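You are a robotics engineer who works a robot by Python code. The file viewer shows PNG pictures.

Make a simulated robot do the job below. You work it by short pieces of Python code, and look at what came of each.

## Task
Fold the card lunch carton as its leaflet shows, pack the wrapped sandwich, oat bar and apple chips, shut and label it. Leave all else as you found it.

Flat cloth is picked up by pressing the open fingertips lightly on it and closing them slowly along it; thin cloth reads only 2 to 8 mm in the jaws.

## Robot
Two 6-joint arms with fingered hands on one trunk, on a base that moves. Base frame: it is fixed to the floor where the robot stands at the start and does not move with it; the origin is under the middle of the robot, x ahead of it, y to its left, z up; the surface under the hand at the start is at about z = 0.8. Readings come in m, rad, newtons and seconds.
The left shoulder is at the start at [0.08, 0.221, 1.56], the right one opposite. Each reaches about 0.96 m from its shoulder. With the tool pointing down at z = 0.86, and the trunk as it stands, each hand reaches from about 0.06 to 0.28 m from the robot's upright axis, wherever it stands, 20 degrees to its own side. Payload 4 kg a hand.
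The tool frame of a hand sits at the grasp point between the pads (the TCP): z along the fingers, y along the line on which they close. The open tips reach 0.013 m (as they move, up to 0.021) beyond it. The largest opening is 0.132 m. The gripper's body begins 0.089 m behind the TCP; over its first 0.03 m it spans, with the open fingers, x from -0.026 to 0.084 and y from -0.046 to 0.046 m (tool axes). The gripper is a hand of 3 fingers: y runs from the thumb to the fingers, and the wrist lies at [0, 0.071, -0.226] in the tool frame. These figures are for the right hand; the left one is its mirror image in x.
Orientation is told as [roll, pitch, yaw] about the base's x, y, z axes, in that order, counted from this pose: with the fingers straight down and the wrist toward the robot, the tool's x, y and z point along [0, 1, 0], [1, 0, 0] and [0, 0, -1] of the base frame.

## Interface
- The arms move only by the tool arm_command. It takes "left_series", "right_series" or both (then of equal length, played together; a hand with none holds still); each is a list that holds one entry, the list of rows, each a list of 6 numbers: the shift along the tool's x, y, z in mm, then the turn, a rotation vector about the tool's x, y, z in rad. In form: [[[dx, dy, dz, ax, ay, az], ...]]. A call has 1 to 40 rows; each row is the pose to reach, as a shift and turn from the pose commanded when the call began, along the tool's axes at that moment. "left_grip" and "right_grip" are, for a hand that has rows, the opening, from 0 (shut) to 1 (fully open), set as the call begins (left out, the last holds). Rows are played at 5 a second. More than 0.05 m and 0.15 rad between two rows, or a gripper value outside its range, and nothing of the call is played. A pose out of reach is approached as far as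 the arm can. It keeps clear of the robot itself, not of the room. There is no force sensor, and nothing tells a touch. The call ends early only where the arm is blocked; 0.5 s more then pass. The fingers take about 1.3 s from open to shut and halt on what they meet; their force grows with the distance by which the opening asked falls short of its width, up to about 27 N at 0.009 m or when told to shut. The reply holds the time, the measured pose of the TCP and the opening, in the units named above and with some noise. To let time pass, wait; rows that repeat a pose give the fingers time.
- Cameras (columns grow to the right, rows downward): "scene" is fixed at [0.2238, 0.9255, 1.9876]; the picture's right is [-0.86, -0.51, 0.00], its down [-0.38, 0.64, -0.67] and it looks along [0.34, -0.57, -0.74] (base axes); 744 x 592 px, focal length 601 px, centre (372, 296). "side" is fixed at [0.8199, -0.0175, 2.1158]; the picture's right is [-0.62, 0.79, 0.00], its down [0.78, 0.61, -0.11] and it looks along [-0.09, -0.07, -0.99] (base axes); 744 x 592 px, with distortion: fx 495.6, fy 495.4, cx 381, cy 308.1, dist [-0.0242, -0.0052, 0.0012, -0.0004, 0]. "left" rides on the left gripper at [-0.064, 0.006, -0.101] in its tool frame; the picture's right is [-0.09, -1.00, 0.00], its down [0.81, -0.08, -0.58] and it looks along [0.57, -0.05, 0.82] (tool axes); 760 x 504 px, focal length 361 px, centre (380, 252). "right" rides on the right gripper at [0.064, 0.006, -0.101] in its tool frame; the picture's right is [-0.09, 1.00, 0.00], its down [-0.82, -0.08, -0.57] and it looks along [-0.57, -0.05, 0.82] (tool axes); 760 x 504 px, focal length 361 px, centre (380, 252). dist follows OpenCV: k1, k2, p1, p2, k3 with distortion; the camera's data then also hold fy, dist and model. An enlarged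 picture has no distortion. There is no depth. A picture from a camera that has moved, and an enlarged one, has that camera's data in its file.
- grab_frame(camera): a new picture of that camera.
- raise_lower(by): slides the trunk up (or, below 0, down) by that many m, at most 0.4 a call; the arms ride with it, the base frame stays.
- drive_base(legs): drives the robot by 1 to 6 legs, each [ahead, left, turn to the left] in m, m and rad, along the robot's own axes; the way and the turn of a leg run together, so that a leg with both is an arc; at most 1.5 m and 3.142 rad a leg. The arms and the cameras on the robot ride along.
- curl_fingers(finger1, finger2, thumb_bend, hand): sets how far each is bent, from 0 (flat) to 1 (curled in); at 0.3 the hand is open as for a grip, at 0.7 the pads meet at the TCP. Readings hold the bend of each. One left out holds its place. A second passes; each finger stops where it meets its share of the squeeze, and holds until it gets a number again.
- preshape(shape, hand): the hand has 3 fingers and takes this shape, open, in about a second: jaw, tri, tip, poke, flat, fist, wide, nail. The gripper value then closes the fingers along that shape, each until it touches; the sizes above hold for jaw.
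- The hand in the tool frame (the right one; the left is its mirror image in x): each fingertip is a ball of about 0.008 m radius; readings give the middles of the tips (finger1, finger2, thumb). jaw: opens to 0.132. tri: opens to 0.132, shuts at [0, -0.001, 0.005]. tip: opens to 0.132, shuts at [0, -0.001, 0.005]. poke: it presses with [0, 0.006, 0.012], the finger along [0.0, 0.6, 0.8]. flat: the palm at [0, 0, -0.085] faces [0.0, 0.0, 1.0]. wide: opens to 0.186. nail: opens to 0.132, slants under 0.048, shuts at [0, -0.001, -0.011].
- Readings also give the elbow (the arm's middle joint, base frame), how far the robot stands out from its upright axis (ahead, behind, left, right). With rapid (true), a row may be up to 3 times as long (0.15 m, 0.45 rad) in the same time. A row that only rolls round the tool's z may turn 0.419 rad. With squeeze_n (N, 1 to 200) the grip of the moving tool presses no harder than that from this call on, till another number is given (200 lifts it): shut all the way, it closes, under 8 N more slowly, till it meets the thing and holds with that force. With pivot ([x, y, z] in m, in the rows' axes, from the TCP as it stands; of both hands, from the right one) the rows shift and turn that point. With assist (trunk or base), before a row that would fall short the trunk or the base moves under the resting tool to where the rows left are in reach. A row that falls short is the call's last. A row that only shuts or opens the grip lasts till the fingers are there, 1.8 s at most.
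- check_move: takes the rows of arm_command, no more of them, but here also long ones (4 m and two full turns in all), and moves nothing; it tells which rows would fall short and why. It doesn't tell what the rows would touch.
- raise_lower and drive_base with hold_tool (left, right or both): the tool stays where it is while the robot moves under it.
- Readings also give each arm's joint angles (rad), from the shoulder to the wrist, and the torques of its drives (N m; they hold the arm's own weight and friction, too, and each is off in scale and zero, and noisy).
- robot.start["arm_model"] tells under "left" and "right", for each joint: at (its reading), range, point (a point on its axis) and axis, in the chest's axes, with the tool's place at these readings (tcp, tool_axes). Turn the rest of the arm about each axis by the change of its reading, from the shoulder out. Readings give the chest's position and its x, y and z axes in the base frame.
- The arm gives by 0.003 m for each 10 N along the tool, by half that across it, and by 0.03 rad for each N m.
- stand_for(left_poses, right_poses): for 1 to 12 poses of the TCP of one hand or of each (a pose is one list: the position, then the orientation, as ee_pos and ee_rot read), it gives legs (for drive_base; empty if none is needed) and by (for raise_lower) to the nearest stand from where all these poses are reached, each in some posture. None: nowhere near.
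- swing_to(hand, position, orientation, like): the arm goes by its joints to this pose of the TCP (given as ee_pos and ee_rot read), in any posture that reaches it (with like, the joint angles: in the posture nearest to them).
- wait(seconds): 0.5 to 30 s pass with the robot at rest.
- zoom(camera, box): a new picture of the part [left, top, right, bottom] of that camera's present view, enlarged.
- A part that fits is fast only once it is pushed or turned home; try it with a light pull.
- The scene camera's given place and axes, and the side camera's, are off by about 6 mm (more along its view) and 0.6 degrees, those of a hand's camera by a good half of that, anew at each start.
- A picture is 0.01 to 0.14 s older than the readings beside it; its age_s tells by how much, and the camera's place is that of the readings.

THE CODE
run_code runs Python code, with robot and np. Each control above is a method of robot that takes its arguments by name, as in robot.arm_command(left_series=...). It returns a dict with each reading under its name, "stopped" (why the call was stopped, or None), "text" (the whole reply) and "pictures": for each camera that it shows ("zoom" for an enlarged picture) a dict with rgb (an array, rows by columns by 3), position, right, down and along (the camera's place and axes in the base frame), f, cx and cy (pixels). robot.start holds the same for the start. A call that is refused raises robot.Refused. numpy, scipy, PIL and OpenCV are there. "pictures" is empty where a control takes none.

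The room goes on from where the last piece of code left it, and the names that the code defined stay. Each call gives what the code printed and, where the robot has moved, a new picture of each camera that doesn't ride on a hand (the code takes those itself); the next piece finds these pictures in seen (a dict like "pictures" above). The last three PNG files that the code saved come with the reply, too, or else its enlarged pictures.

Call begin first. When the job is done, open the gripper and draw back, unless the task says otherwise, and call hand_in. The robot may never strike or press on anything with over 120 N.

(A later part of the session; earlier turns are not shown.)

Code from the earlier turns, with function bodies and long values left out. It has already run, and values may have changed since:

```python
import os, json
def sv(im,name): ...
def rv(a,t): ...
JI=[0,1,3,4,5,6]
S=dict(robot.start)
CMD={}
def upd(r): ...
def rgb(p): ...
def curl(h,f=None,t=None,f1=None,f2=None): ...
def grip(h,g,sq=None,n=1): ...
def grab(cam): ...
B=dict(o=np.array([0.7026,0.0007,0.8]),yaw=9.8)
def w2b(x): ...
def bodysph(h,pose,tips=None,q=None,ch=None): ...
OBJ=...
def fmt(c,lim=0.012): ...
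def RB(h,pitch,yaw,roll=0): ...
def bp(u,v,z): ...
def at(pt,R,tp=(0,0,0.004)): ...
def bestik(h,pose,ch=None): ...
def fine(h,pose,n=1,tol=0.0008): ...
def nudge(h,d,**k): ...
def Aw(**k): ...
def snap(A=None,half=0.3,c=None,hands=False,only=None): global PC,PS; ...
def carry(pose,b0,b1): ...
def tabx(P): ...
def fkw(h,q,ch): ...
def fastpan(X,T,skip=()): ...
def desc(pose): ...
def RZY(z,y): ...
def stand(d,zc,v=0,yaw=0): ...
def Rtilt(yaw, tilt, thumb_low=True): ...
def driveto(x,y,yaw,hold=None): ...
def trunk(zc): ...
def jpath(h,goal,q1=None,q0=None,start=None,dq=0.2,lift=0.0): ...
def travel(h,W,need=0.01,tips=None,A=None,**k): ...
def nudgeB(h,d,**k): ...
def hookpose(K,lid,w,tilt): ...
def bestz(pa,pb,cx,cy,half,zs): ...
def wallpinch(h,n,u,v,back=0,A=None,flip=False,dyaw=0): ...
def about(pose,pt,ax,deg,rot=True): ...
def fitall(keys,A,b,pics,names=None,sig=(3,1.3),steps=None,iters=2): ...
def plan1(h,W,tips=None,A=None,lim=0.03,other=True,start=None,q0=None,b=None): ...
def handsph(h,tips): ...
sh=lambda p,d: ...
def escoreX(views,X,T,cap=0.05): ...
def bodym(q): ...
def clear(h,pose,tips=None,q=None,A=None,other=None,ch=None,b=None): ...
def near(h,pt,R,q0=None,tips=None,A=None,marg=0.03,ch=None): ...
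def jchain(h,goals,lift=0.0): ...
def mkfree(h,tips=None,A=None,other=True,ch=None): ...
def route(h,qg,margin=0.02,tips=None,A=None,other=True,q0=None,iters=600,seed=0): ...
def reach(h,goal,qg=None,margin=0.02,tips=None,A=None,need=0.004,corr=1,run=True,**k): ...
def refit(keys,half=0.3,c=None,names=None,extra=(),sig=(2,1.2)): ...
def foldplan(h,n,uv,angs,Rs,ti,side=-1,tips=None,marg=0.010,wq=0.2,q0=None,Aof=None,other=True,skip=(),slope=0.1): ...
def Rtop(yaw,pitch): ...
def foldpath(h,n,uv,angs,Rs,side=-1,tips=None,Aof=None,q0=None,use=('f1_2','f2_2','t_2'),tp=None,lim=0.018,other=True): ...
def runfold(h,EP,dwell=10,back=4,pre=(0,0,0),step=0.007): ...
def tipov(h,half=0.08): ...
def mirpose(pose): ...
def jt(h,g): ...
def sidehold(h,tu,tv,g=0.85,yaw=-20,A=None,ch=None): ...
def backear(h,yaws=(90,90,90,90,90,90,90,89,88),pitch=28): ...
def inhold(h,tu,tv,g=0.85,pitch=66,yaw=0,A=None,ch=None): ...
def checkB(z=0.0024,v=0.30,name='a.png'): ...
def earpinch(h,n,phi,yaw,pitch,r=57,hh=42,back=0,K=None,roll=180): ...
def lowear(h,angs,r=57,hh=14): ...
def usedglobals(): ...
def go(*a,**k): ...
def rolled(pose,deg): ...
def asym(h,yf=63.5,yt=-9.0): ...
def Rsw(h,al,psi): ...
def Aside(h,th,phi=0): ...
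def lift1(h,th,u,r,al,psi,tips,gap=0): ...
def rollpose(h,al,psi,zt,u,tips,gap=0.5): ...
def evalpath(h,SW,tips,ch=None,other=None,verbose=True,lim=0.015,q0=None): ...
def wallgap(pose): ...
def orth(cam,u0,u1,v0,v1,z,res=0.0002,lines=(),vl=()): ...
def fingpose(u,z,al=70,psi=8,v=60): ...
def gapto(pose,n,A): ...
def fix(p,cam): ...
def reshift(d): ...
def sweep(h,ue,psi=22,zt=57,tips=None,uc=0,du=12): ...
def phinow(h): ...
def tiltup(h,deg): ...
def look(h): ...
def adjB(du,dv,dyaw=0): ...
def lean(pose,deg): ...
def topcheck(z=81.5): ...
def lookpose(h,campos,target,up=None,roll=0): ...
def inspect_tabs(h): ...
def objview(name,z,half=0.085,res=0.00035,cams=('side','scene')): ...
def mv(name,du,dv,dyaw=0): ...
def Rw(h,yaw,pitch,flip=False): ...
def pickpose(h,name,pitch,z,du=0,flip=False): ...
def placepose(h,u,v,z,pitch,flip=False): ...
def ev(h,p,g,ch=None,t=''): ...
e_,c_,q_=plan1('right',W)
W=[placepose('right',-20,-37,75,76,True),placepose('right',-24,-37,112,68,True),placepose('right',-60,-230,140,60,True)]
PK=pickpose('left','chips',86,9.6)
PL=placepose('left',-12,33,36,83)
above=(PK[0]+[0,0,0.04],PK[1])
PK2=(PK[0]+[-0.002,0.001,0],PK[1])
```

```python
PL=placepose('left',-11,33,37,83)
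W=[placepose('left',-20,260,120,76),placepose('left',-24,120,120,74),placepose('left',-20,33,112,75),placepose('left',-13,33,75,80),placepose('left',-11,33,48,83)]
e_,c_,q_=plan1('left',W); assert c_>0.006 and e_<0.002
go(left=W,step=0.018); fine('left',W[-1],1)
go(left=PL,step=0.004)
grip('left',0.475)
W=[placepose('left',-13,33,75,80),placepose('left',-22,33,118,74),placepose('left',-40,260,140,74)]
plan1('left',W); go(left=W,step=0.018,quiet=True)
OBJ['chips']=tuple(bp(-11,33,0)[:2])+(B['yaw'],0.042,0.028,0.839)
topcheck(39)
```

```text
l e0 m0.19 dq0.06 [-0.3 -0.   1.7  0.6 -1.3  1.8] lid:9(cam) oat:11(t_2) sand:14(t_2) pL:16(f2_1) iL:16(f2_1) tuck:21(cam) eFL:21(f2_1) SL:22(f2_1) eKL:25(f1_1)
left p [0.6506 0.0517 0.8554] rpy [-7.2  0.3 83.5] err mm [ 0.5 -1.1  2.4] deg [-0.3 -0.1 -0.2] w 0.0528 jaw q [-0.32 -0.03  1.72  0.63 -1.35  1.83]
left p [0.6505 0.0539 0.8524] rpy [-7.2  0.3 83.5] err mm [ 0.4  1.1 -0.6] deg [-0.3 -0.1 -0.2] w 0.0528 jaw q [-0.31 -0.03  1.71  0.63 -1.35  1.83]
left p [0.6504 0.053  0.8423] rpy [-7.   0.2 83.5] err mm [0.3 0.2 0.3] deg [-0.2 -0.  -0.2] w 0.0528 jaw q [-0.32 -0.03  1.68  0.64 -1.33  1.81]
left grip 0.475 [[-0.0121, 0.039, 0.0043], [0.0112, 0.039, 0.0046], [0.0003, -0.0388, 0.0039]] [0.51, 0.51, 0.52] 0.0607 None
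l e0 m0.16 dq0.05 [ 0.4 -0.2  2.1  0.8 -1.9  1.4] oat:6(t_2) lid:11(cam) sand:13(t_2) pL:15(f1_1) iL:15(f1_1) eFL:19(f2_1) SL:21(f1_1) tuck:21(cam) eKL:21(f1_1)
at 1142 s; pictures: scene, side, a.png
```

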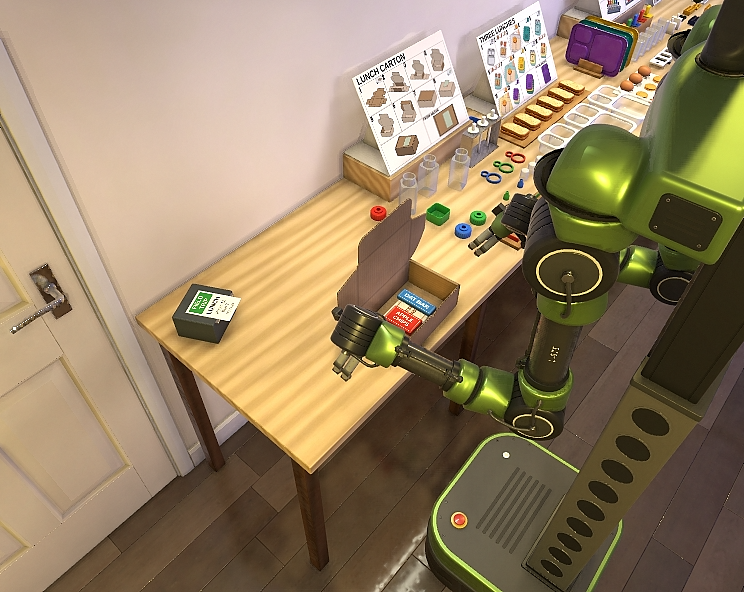

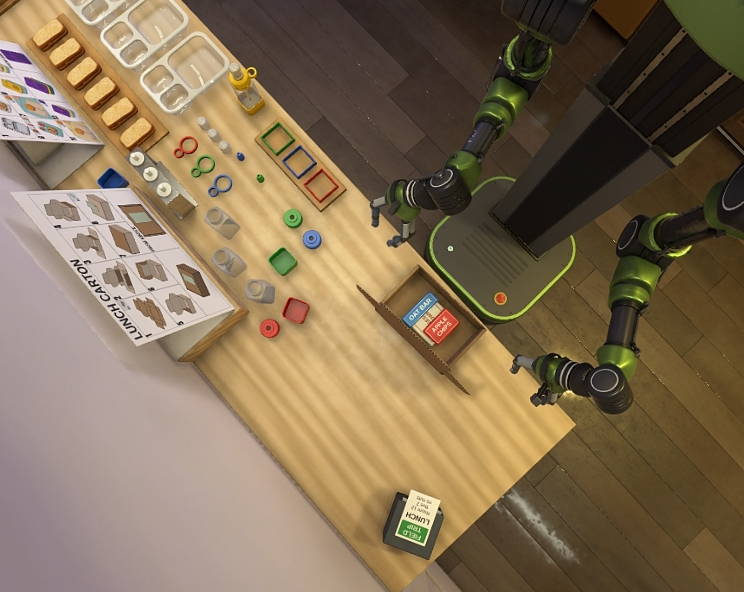

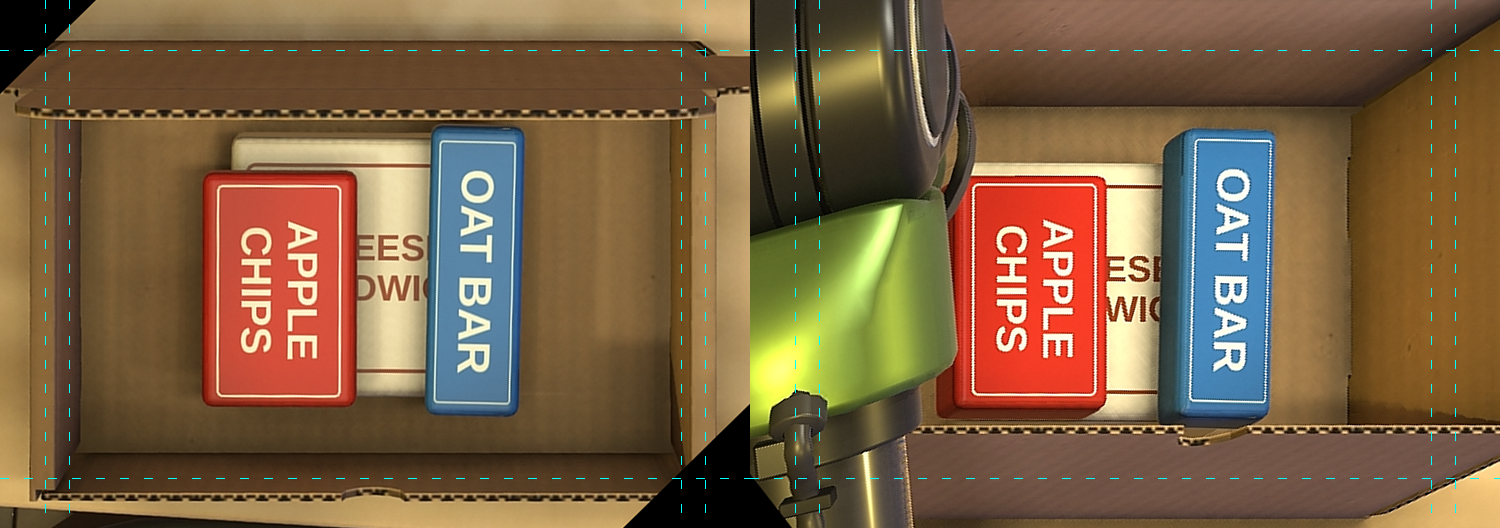

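```python
def lidlean(t,a=58,b=50,k=0.7):
    M=0.23*min(max(t,0)/30,1)*a/b*np.cos(np.radians(t)); 
    return k*max(M-0.035,0)/0.0098
def wingpath(h,angs,a=58,b=50,pit=28,tips=None,other=True,lid0=0,k=0.7):
    s=1 if h=='left' else -1; n='wL' if s>0 else 'wR'; Rs=[]
    for t in angs:
        ln=np.interp(t,[0,20,45,70,100,120],[0.40,0.38,0.25,0.05,-0.12,-0.2]); p=np.radians(pit)
        Rs.append(RZY([-ln,-s*np.cos(p),-np.sin(p)],[0,-s*np.sin(p),np.cos(p)]))
    return foldpath(h,n,(156+a,s*(107+b)),angs,Rs,tips=tips,Aof=lambda t:Aw(**{n:t,'lid':lid0+lidlean(t,a,b,k)}),other=other)
grip('left',1.0,200); grip('right',0,15)
HI,qHI=inhold('left',5,-70,1.0,63,0)
XH=bodysph('left',HI,jt('left',1.0),qHI)
print(fmt(clear('left',HI,jt('left',1.0),qHI,Aw(lid=22)),0.03))
ANGS=[-14,0,10,20,32,45,60,75,90,105,116]
EP=wingpath('right',ANGS,other=XH)
```

```text
left grip 1.0 [[-0.0117, 0.0743, 0.0053], [0.0121, 0.074, 0.0049], [0.0005, -0.076, 0.0037]] [0.3, 0.3, 0.29] 0.1314 None
right grip 0 [[0.0115, 0.0034, 0.0045], [-0.0125, 0.0034, 0.0039], [0.0002, -0.0032, 0.0031]] [0.72, 0.72, 0.7] 0.0003 None
left hold e0 m0.93 [[16.0, 79.0, 21.0], [-5.0, 79.0, 10.0], [5.0, -70.0, 10.0]] [-0.5 -0.1  1.6  0.5 -0.9  1.7] chips:-6(f2_1) oat:-4(t_1) base:-1(t_2) table:2(t_2) sand:3(t_2) F:19(palm) iL:22(f2_2) eFL:26(f2_2) eKL:26(f1_2) SL:28(f2_2)
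chips:-6(f2_1) oat:-4(t_1) base:-1(t_2) table:2(t_2) sand:3(t_2) lid:8(cam) F:19(palm) iL:22(f2_2) eFL:26(f2_2) eKL:26(f1_2) SL:28(f2_2)
-14 e0 m0.27 p[ 111 -154  139] z[-0.37  0.82 -0.44] y[0.   0.47 0.88] [ 0.1  0.7  0.7  0.3 -1.7 -2. ] wR:0(f1_2) | rest 4(f1_1)
0 e0 m0.22 p[  99 -161  139] z[-0.37  0.82 -0.44] y[0.   0.47 0.88] [ 0.1  0.7  0.8  0.3 -1.8 -2. ] wR:0(f1_2) | rest 6(f1_1)
10 e0 m0.17 p[  85 -163  139] z[-0.36  0.82 -0.44] y[-0.    0.47  0.88] [ 0.2  0.6  0.9  0.3 -1.8 -2. ] wR:-0(f1_2) | rest 8(f1_1)
20 e0 m0.13 p[  69 -164  138] z[-0.36  0.83 -0.44] y[0.   0.47 0.88] [ 0.2  0.5  1.   0.3 -1.9 -2. ] wR:-0(f1_2) | rest 11(f1_1)
32 e0 m0.12 p[  53 -162  134] z[-0.3   0.84 -0.45] y[-0.    0.47  0.88] [ 0.2  0.4  1.2  0.3 -1.9 -2. ] wR:0(f1_2) | rest 12(f1_1)
45 e0 m0.12 p[  44 -157  133] z[-0.24  0.86 -0.46] y[0.   0.47 0.88] [ 0.2  0.4  1.3  0.3 -1.9 -1.9] wR:-0(f1_2) | rest 11(f1_1)
60 e0 m0.16 p[  35 -149  134] z[-0.13  0.88 -0.47] y[0.   0.47 0.88] [ 0.2  0.3  1.4  0.4 -1.9 -1.8] wR:-0(f1_2) | rest 9(f1_1)
75 e0 m0.20 p[  30 -136  137] z[-0.02  0.88 -0.47] y[0.   0.47 0.88] [ 0.2  0.2  1.5  0.4 -1.8 -1.7] wR:0(f1_2) | rest 7(f1_1)
90 e0 m0.25 p[  27 -122  139] z[ 0.06  0.88 -0.47] y[0.   0.47 0.88] [ 0.1  0.1  1.6  0.4 -1.8 -1.6] wR:-0(f1_2) | rest 7(f1_1)
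105 e0 m0.31 p[  26 -109  139] z[ 0.14  0.87 -0.46] y[0.   0.47 0.88] [ 0.1  0.1  1.7  0.4 -1.7 -1.5] wR:0(f2_2) | rest 8(f2_1)
116 e0 m0.35 p[  26 -101  139] z[ 0.18  0.87 -0.46] y[-0.    0.47  0.88] [ 0.1  0.   1.7  0.4 -1.7 -1.5] wR:0(f2_2) | rest 8(f2_1)
at 1145 s; pictures: scene, side
```

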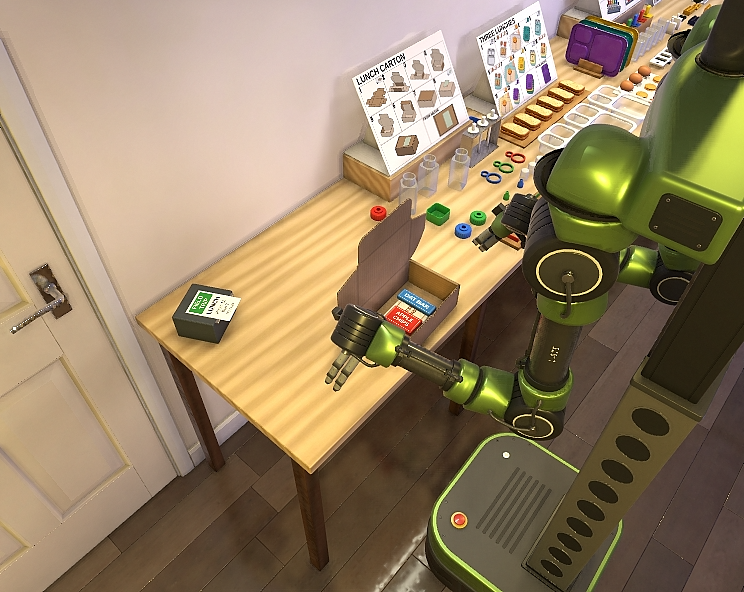

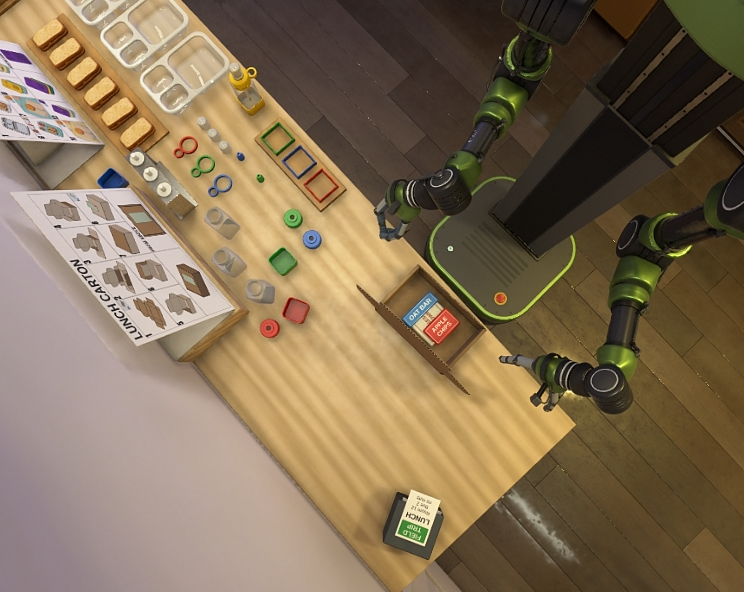

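```python
curl('left',f=0.20,t=0.20)
def inhold2(h,vc,tips,pitch=63,tu=5):
    R=RB(h,pitch,0); tips=np.array(tips)
    for i in range(4):
        w=tips@R.T; k=0 if w[0,2]<w[1,2] else 1; d=w[k]-w[2]
        ax=np.cross(d,[0,0,1.]); R=rv(ax,-np.arcsin(d[2]/np.linalg.norm(d)))@R
    pose=at(bp(tu,vc,10.3),R,(tips[k]+tips[2])/2); q,e,m=bestik(h,pose)
    print(h,'hold e%.0f m%.2f'%(e*1000,m),np.round(w2b(tips@pose[1].T+pose[0])*1000).tolist(),np.round(q[JI],1),fmt(clear(h,pose,tips.tolist(),q,Aw(lid=20)),0.03))
    return pose,q
for vc in(2,4,6,8): HI,qHI=inhold2('left',vc,S['left_fingertips'],64,2)
sv(tipov('left',0.12),'a.png')
```

```text
left curl [[-0.0115, 0.0847, -0.0001], [0.0124, 0.0837, 0.0005], [-0.0001, -0.085, -0.0012]] [0.2, 0.21, 0.2] 0.1551 None
left hold e0 m0.96 [[18.0, 87.0, 21.0], [-3.0, 86.0, 10.0], [7.0, -82.0, 10.0]] [-0.5 -0.1  1.6  0.5 -0.9  1.7] chips:-4(f2_1) base:-1(t_2) oat:0(t_1) table:2(t_2) lid:6(cam) sand:9(t_1) iL:15(f1_2) eKL:18(f1_2) eFL:19(f2_2) F:19(tag) iR:19(t_2) SL:21(f1_2) eKR:23(t_2) eFR:25(t_2) SR:25(t_2)
left hold e0 m0.96 [[18.0, 89.0, 21.0], [-3.0, 88.0, 10.0], [7.0, -80.0, 10.0]] [-0.5 -0.1  1.6  0.5 -0.9  1.7] chips:-2(f2_1) oat:-2(t_1) base:-1(t_2) table:2(t_2) lid:6(cam) sand:7(t_1) iL:13(f1_2) eKL:16(f1_2) eFL:17(f2_2) SL:19(f1_2) F:19(tag) iR:21(t_2) eKR:25(t_2) eFR:27(t_2) SR:27(t_2)
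left hold e0 m0.96 [[18.0, 91.0, 21.0], [-3.0, 90.0, 10.0], [7.0, -78.0, 10.0]] [-0.5 -0.1  1.6  0.5 -0.9  1.7] oat:-4(t_1) base:-1(t_2) chips:-1(f2_1) table:2(t_2) sand:5(t_1) lid:6(cam) iL:11(f1_2) eKL:14(f1_2) eFL:15(f2_2) SL:17(f1_2) F:19(tag) iR:23(t_2) eKR:27(t_2) eFR:29(t_2) SR:29(t_2)
left hold e0 m0.96 [[18.0, 93.0, 21.0], [-3.0, 92.0, 10.0], [7.0, -76.0, 10.0]] [-0.5 -0.1  1.6  0.5 -0.9  1.7] oat:-5(t_1) base:-1(t_2) chips:1(f2_1) table:2(t_2) sand:4(t_1) lid:6(cam) iL:9(f1_2) eKL:12(f1_2) eFL:13(f2_2) SL:15(f1_2) F:19(tag) iR:25(t_2) eKR:29(t_2)
at 1146 s; pictures: scene, side, a.png
```

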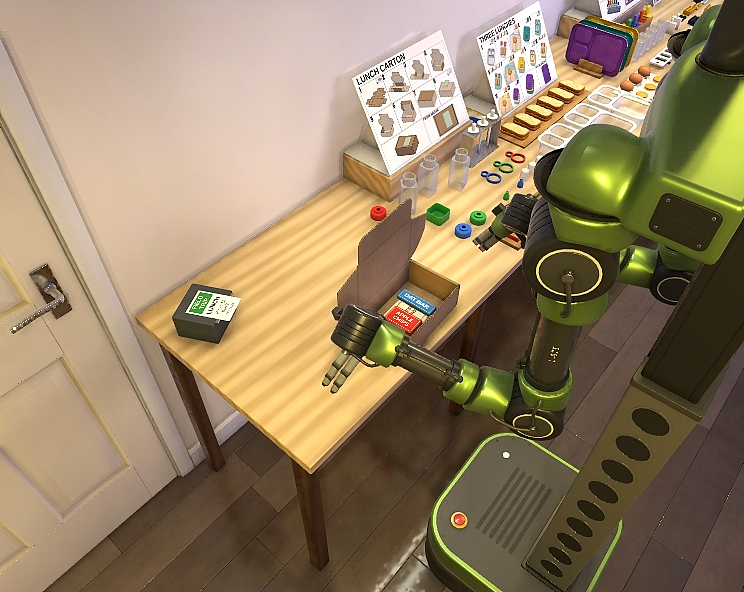

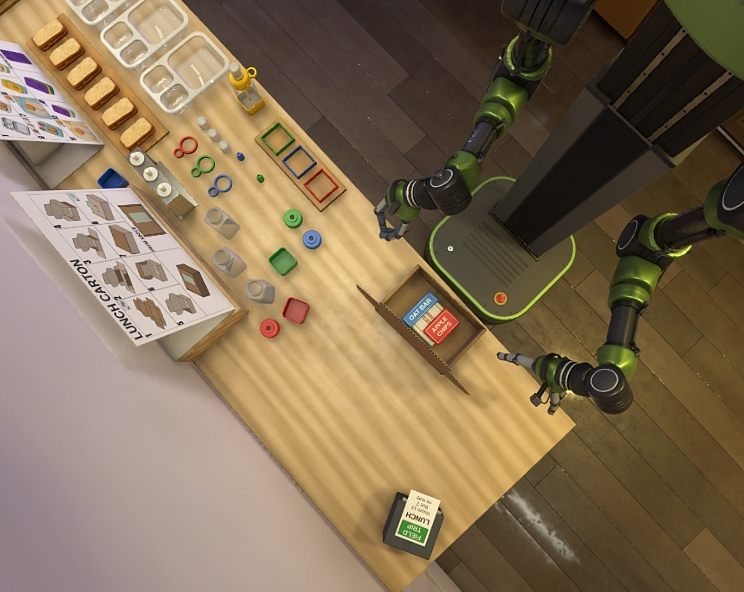

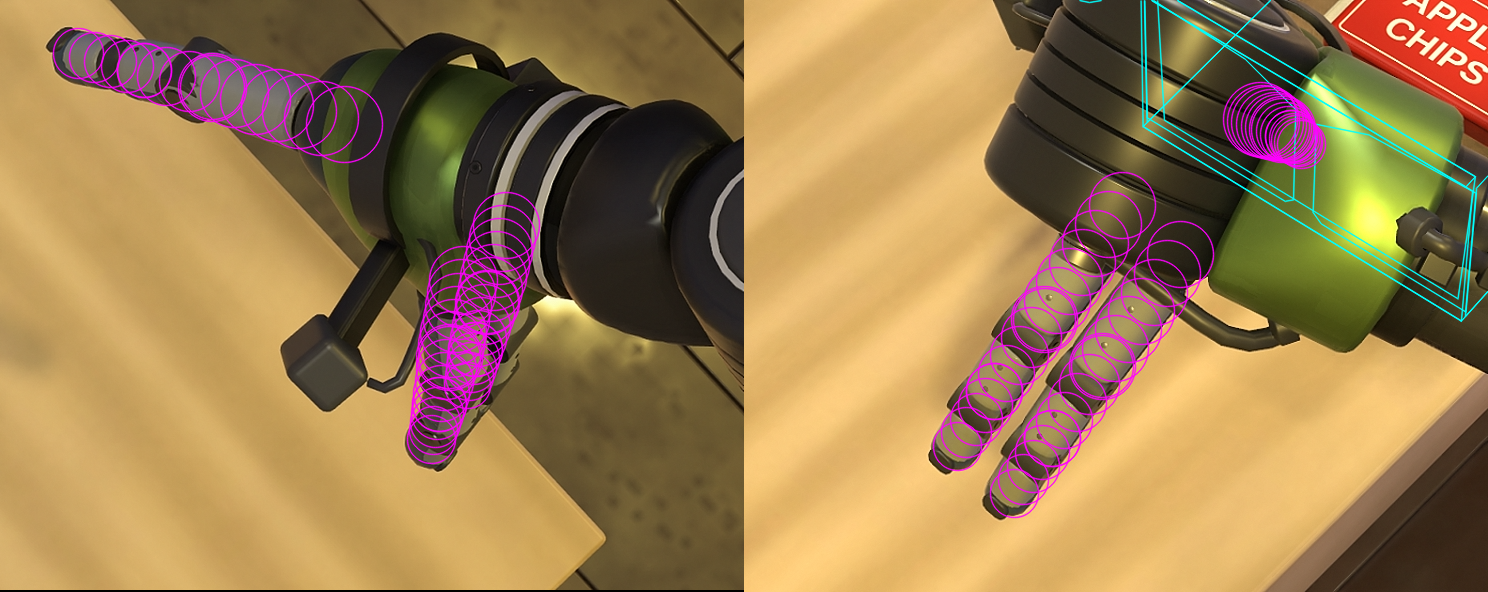

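```python
def sidepinch(h,u=-25,z=52,pitch=58,side=None):
    s=side if side else (-1 if h=='left' else 1)
    return at(bp(u,s*114.5,z),RB(h,pitch,0),(0,0,0.005))
for u,pt in((-25,58),(-20,52),(-30,62)):
    HI=sidepinch('left',u,52,pt); q,e,m=bestik('left',HI)
    print(u,pt,'e%.0f m%.2f'%(e*1000,m),np.round(q[JI],1),fmt(clear('left',HI,jt('left',0.3),q),0.03))
    XH=bodysph('left',HI,jt('left',0.07),q)
    for p,A,qq in EP[4::2]: print('   ',fmt(clear('right',p,None,qq,A,XH),0.04),'||',fmt({k:v for k,v in clear('left',HI,jt('left',0.07),q,A).items() if k in('wR','lid','tuck')},0.04))
```

```text
-25 58 e0 m0.89 [-0.8 -0.   1.6  0.2 -0.8  2.1] F:6(f2_0) SR:15(t_2) iR:16(f2_2) eFR:18(t_2) oat:20(f2_2) pR:24(f1_2) eKR:25(f1_2)
    wR:-0(f1_2) lid:38(f2_2) || 
    wR:-0(f1_2) lid:33(f2_2) || wR:22(cam)
    wR:-0(f1_2) other:17(f1_1) lid:30(f2_2) || wR:13(cam)
    wR:0(f2_2) other:4(f1_0) lid:30(f2_2) || wR:30(cam)
-20 52 e0 m0.87 [-0.8 -0.1  1.6  0.1 -0.6  2.1] F:4(f2_0) SR:15(t_2) iR:16(f1_2) eFR:18(t_2) oat:19(f2_1) eKR:23(f1_2) pR:24(f1_2) sand:30(f2_2)
    wR:-0(f1_2) lid:38(f2_2) || 
    wR:-0(f1_2) lid:33(f2_2) || wR:29(cam)
    wR:-0(f1_2) other:25(f1_1) lid:30(f2_2) || wR:22(cam)
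    wR:0(f2_2) other:13(f1_0) lid:30(f2_2) || wR:38(cam)
-30 62 e0 m0.89 [-0.8 -0.   1.6  0.2 -0.8  2.1] F:5(f2_1) SR:15(t_2) iR:16(f1_2) eFR:18(t_2) oat:21(f2_2) pR:25(f1_2) eKR:28(f1_2)
    wR:-0(f1_2) lid:38(f2_2) || wR:39(cam)
    wR:-0(f1_2) lid:33(f2_2) other:39(f1_1) || wR:19(cam)
    wR:-0(f1_2) other:14(f1_1) lid:30(f2_2) || wR:9(cam)
    wR:0(f2_2) other:0(f1_1) lid:30(f2_2) || wR:27(cam)
at 1146 s; pictures: none, as the robot has not moved
```

```python
HI=sidepinch('left',-20,58,46); q,e,m=bestik('left',HI)
print('e%.0f m%.2f'%(e*1000,m),np.round(q[JI],1),fmt(clear('left',HI,jt('left',0.3),q),0.03))
XH=bodysph('left',HI,jt('left',0.07),q)
for p,A,qq in EP[4::2]: print('   ',fmt(clear('right',p,None,qq,A,XH),0.04),'||',fmt({k:v for k,v in clear('left',HI,jt('left',0.07),q,A).items() if k in('wR','lid','tuck')},0.04))
grip('left',0.3)
pre=sh(EP[0][0],(10,-25,0))
reach('right',pre,EP[0][2],margin=0.03)
upH=sh(HI,(-15,0,55))
reach('left',upH,margin=0.025)
fine('left',upH,1)
e_,c_,q_=plan1('left',[HI]); assert c_>0.004
go(left=HI,step=0.01); fine('left',HI,1)
snap(half=0.2,c=bp(10,-110,90),hands=True)
```

```text
e0 m0.79 [-0.9 -0.1  1.6 -0.  -0.5  2.2] F:2(f2_0) SR:15(t_2) iR:16(f2_2) eFR:18(t_2) pR:20(f1_2) oat:22(f2_2) eKR:24(f1_2)
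    wR:-0(f1_2) lid:38(f2_2) || 
    wR:-0(f1_2) lid:33(f2_2) || wR:40(cam)
    wR:-0(f1_2) lid:30(f2_2) other:38(f1_1) || wR:35(cam)
    wR:0(f2_2) other:26(f1_0) lid:30(f2_2) || 
left grip 0.3 [[-0.0125, 0.0275, 0.0045], [0.0128, 0.0274, 0.0045], [-0.0002, -0.0284, 0.0037]] [0.58, 0.58, 0.59] 0.038 None
r e0 m0.34 dq0.07 [ 0.2  0.8  0.5  0.3 -1.7 -2.1] wR:22(f1_2)
right p [ 0.7586 -0.1707  0.9375] rpy [ 22.3 -62.2  83.3] err mm [-0.2  2.  -1.2] deg [0.2 0.2 0. ] w 0.0003 jaw q [ 0.17  0.78  0.57  0.27 -1.71 -2.08]
l e0 m0.21 dq0.06 [-0.9 -0.1  1.8 -0.1 -0.7  2.3] pR:24(f2_2) iR:24(f2_2) lid:25(t_2) tuck:26(cam) wL:28(f1_2) SR:29(f2_2)
left p [ 0.6052 -0.0901  0.9147] rpy [-44.1   0.1  83.8] err mm [-2.2  0.8 -1.9] deg [-0.1 -0.1  0. ] w 0.0382 jaw q [-0.94 -0.13  1.82 -0.11 -0.7   2.29]
left p [ 0.608  -0.0916  0.9181] rpy [-43.7   0.2  83.8] err mm [ 0.6 -0.7  1.5] deg [-0.2  0.3  0. ] w 0.0382 jaw q [-0.93 -0.13  1.83 -0.09 -0.71  2.28]
l e0 m0.75 dq0.05 [-0.9 -0.1  1.6 -0.1 -0.5  2.2] F:1(f2_0) iR:15(f2_2) pR:15(f2_2) SR:16(t_2) eFR:18(f2_2) oat:22(f2_1) eKR:24(f1_2)
Traceback (most recent call last):
  File "code182", line 12, in <module>
    e_,c_,q_=plan1('left',[HI]); assert c_>0.004
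                                        ^^^^^^^^
AssertionError
at 1162 s; pictures: scene, side
```

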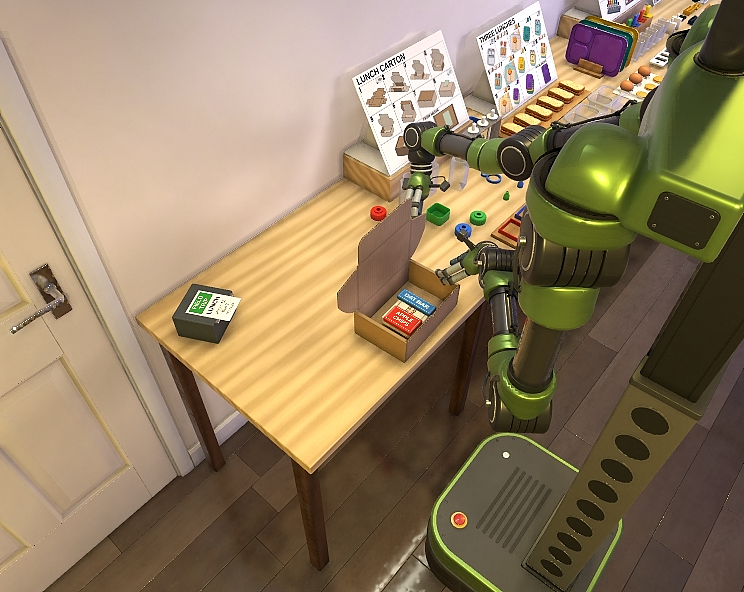

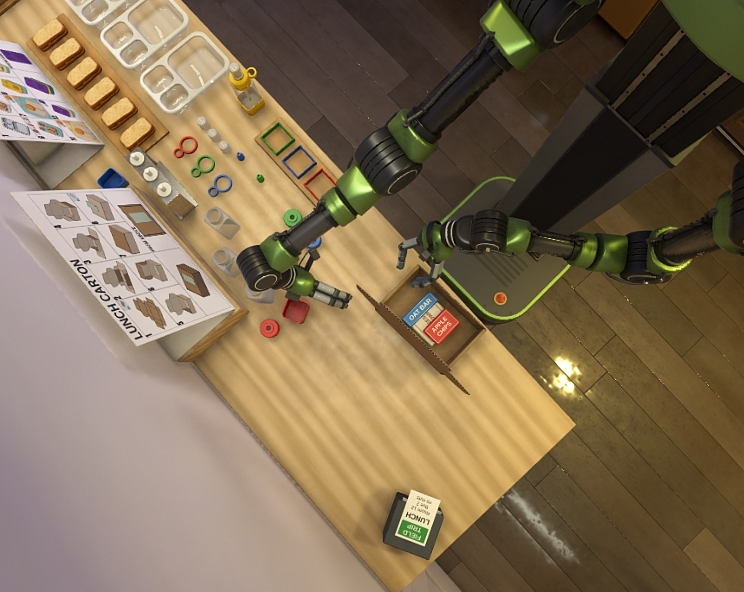

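```python
HI=sidepinch('left',-14,61,47)
e_,c_,q_=plan1('left',[HI]); assert c_>0.004
go(left=HI,step=0.01); fine('left',HI,1)
grip('left',0,24); upd(robot.wait(seconds=0.5)); print(S['left_fingertips'],S['left_grip_width'])
nudge('left',[0,0,-2.5],step=0.002)
go(right=EP[0][0],quiet=True); fine('right',EP[0][0],1)
topcheck(); snap(half=0.2,c=bp(10,-110,90),hands=True)
```

```text
l e0 m0.75 dq0.05 [-0.9 -0.1  1.6 -0.  -0.6  2.2] F:9(f2_0) iR:15(f2_2) pR:15(f2_2) SR:16(t_2) eFR:18(f2_2) eKR:22(f1_2) oat:24(f2_2)
left p [ 0.6288 -0.0936  0.8665] rpy [-42.8   0.1  83.9] err mm [ 0.5 -0.4  1.8] deg [-0.   0.2  0.1] w 0.0382 jaw q [-0.87 -0.08  1.64 -0.02 -0.57  2.2 ]
left p [ 0.6301 -0.0936  0.8653] rpy [-42.9   0.2  83.7] err mm [ 1.8 -0.4  0.6] deg [-0.2  0.2 -0. ] w 0.0382 jaw q [-0.87 -0.08  1.63 -0.02 -0.57  2.2 ]
left grip 0 [[-0.0115, 0.0113, 0.0047], [0.0119, 0.0119, 0.0044], [-0.0004, -0.0089, 0.0022]] [0.68, 0.68, 0.69] 0.0068 None
[[-0.0115, 0.0113, 0.0047], [0.0119, 0.0119, 0.0044], [-0.0004, -0.0089, 0.0022]] 0.0068
left p [ 0.6292 -0.0935  0.8638] rpy [-43.1   0.1  83.8] err mm [ 0.9 -0.3  1.6] deg [-0.1 -0.1  0.1] w 0.0068 jaw q [-0.87 -0.08  1.63 -0.02 -0.56  2.2 ]
right p [ 0.7526 -0.1464  0.9377] rpy [ 20.9 -62.2  84.6] err mm [ 1.   0.4 -1. ] deg [ 0.1 -0.4  0. ] w 0.0003 jaw q [ 0.13  0.68  0.75  0.29 -1.77 -2.02]
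at 1171 s; pictures: scene, side, a.png, s.png
```

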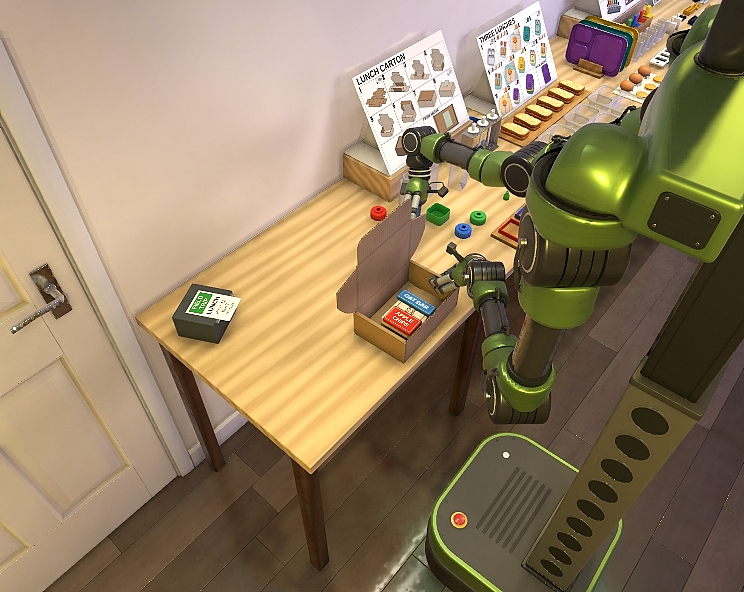

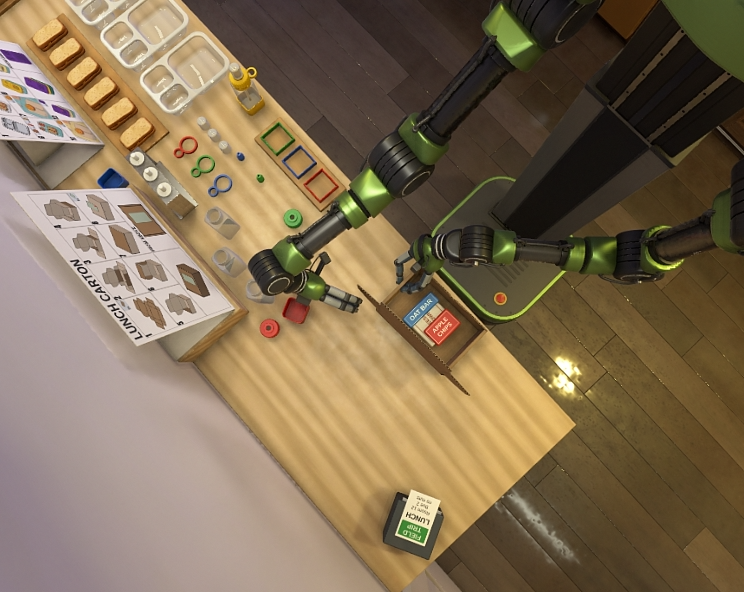

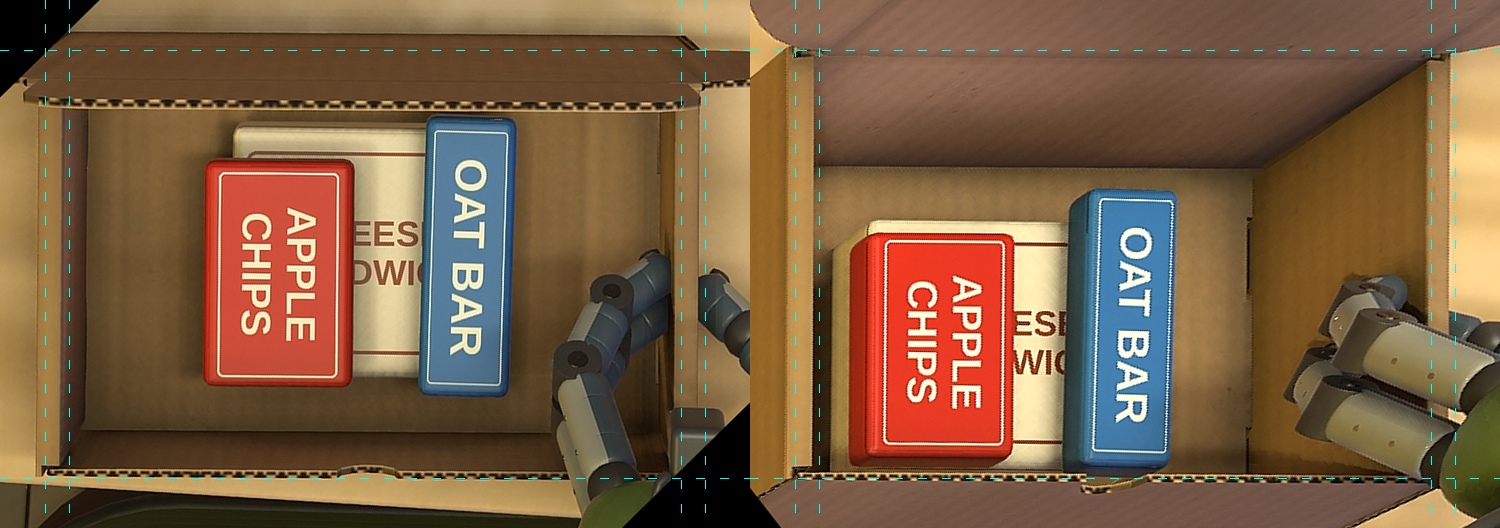

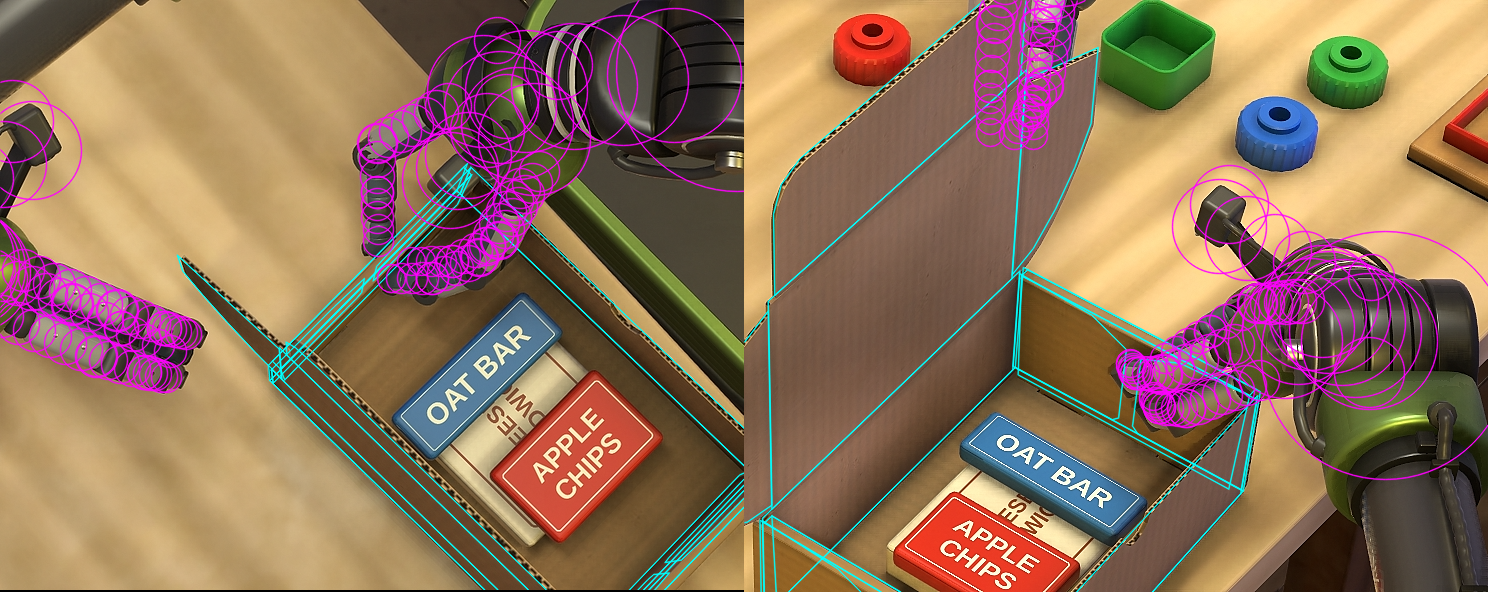

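```python
adjB(-0.5,2,-0.3)
EP=wingpath('right',ANGS)
go(right=[a[0] for a in EP[:5]],step=0.005)
snap(EP[4][1],half=0.2,c=bp(20,-80,130))
```

```text
-14 e0 m0.25 p[ 111 -154  138] z[-0.37  0.82 -0.44] y[0.   0.47 0.88] [ 0.1  0.7  0.7  0.3 -1.8 -2. ] wR:0(f1_2) | rest 4(f1_1)
0 e0 m0.21 p[ 100 -160  138] z[-0.37  0.82 -0.44] y[0.   0.47 0.88] [ 0.1  0.6  0.8  0.3 -1.8 -2. ] wR:0(f1_2) | rest 6(f1_1)
10 e0 m0.16 p[  86 -163  139] z[-0.36  0.82 -0.44] y[-0.    0.47  0.88] [ 0.1  0.6  0.9  0.3 -1.8 -2. ] wR:0(f1_2) | rest 8(f1_1)
20 e0 m0.13 p[  70 -164  138] z[-0.36  0.83 -0.44] y[0.   0.47 0.88] [ 0.2  0.5  1.   0.3 -1.9 -2. ] wR:0(f1_2) | rest 11(f1_1)
32 e0 m0.11 p[  53 -162  134] z[-0.3   0.84 -0.45] y[-0.    0.47  0.88] [ 0.2  0.4  1.2  0.3 -1.9 -1.9] wR:0(f1_2) | rest 12(f1_1)
45 e0 m0.12 p[  44 -157  133] z[-0.24  0.86 -0.46] y[0.   0.47 0.88] [ 0.2  0.3  1.3  0.3 -1.9 -1.9] wR:0(f1_2) | rest 11(f1_1)
60 e0 m0.16 p[  35 -149  134] z[-0.13  0.88 -0.47] y[0.   0.47 0.88] [ 0.2  0.2  1.4  0.4 -1.9 -1.8] wR:-0(f1_2) | rest 9(f1_1)
75 e0 m0.20 p[  30 -136  137] z[-0.02  0.88 -0.47] y[-0.    0.47  0.88] [ 0.2  0.2  1.6  0.4 -1.8 -1.7] wR:-0(f1_2) | rest 7(f1_1)
90 e0 m0.26 p[  27 -122  139] z[ 0.06  0.88 -0.47] y[0.   0.47 0.88] [ 0.1  0.1  1.6  0.4 -1.7 -1.6] wR:-0(f1_2) | rest 7(f1_1)
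105 e0 m0.32 p[  26 -109  139] z[ 0.14  0.87 -0.46] y[-0.    0.47  0.88] [ 0.1  0.   1.7  0.4 -1.7 -1.5] wR:0(f2_2) | rest 8(f2_1)
116 e0 m0.36 p[  26 -101  139] z[ 0.18  0.87 -0.46] y[-0.    0.47  0.88] [ 0.1  0.   1.7  0.4 -1.6 -1.5] wR:0(f2_2) other:16(f1_0) | rest 8(f2_1)
right p [ 0.6949 -0.1495  0.9351] rpy [ 17.  -62.1  83.9] err mm [ 2.5 -3.1  0.9] deg [ 0.  -0.3 -0. ] w 0.0003 jaw q [ 0.18  0.42  1.19  0.31 -1.9  -1.95]
at 1174 s; pictures: scene, side, s.png
```

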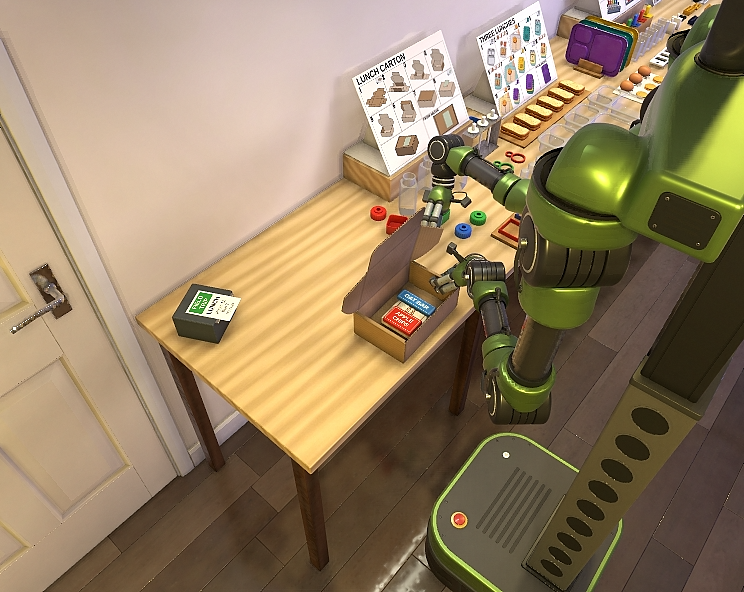

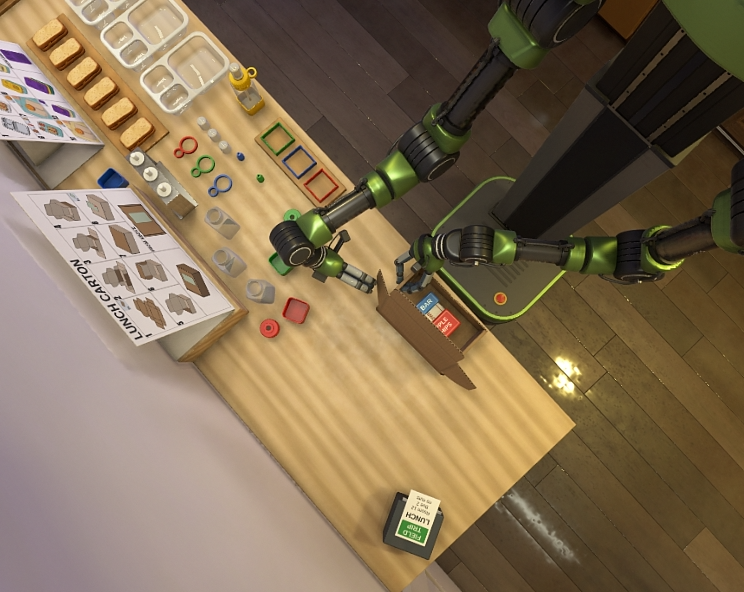

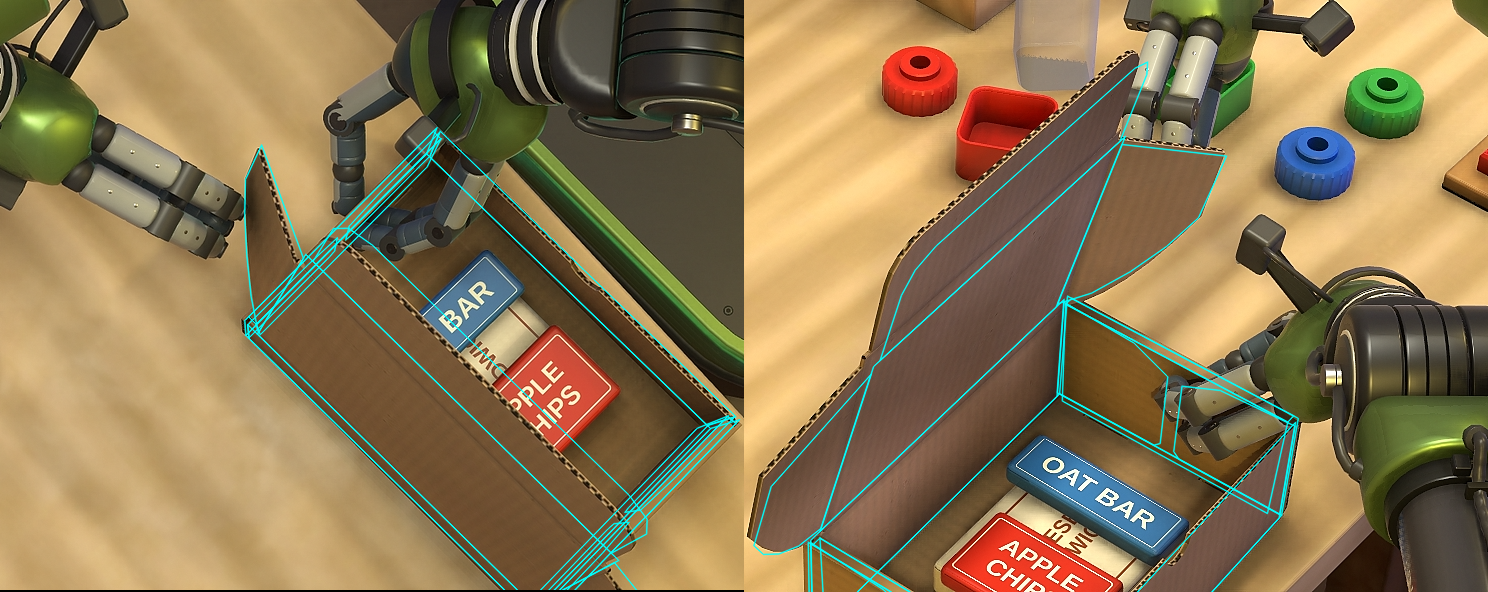

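```python
go(right=[a[0] for a in EP[5:8]],step=0.005)
snap(EP[7][1],half=0.2,c=bp(20,-80,130)); os.rename('s.png','s1.png')
go(right=[a[0] for a in EP[8:]],step=0.005)
snap(EP[-1][1],half=0.2,c=bp(20,-80,130)); os.rename('s.png','s2.png')
upd(robot.wait(seconds=9))
go(right=[a[0] for a in EP[6:-1]][::-1],step=0.008,quiet=True)
snap(Aw(wR=90,lid=3),half=0.2,c=bp(20,-80,130))
```

```text
right p [ 0.6744 -0.1195  0.9374] rpy [  0.8 -62.1  84.1] err mm [ 2.  -1.2  0.6] deg [ 0.  -0.2  0.3] w 0.0003 jaw q [ 0.18  0.16  1.57  0.39 -1.81 -1.71]
right p [ 0.6744 -0.0838  0.939 ] rpy [-11.1 -62.2  83.8] err mm [ 2.4 -1.1  0.2] deg [ 0.2 -0.3 -0.2] w 0.0003 jaw q [ 0.1   0.01  1.74  0.39 -1.65 -1.5 ]
at 1190 s; pictures: scene, side, s1.png, s2.png, s.png
```

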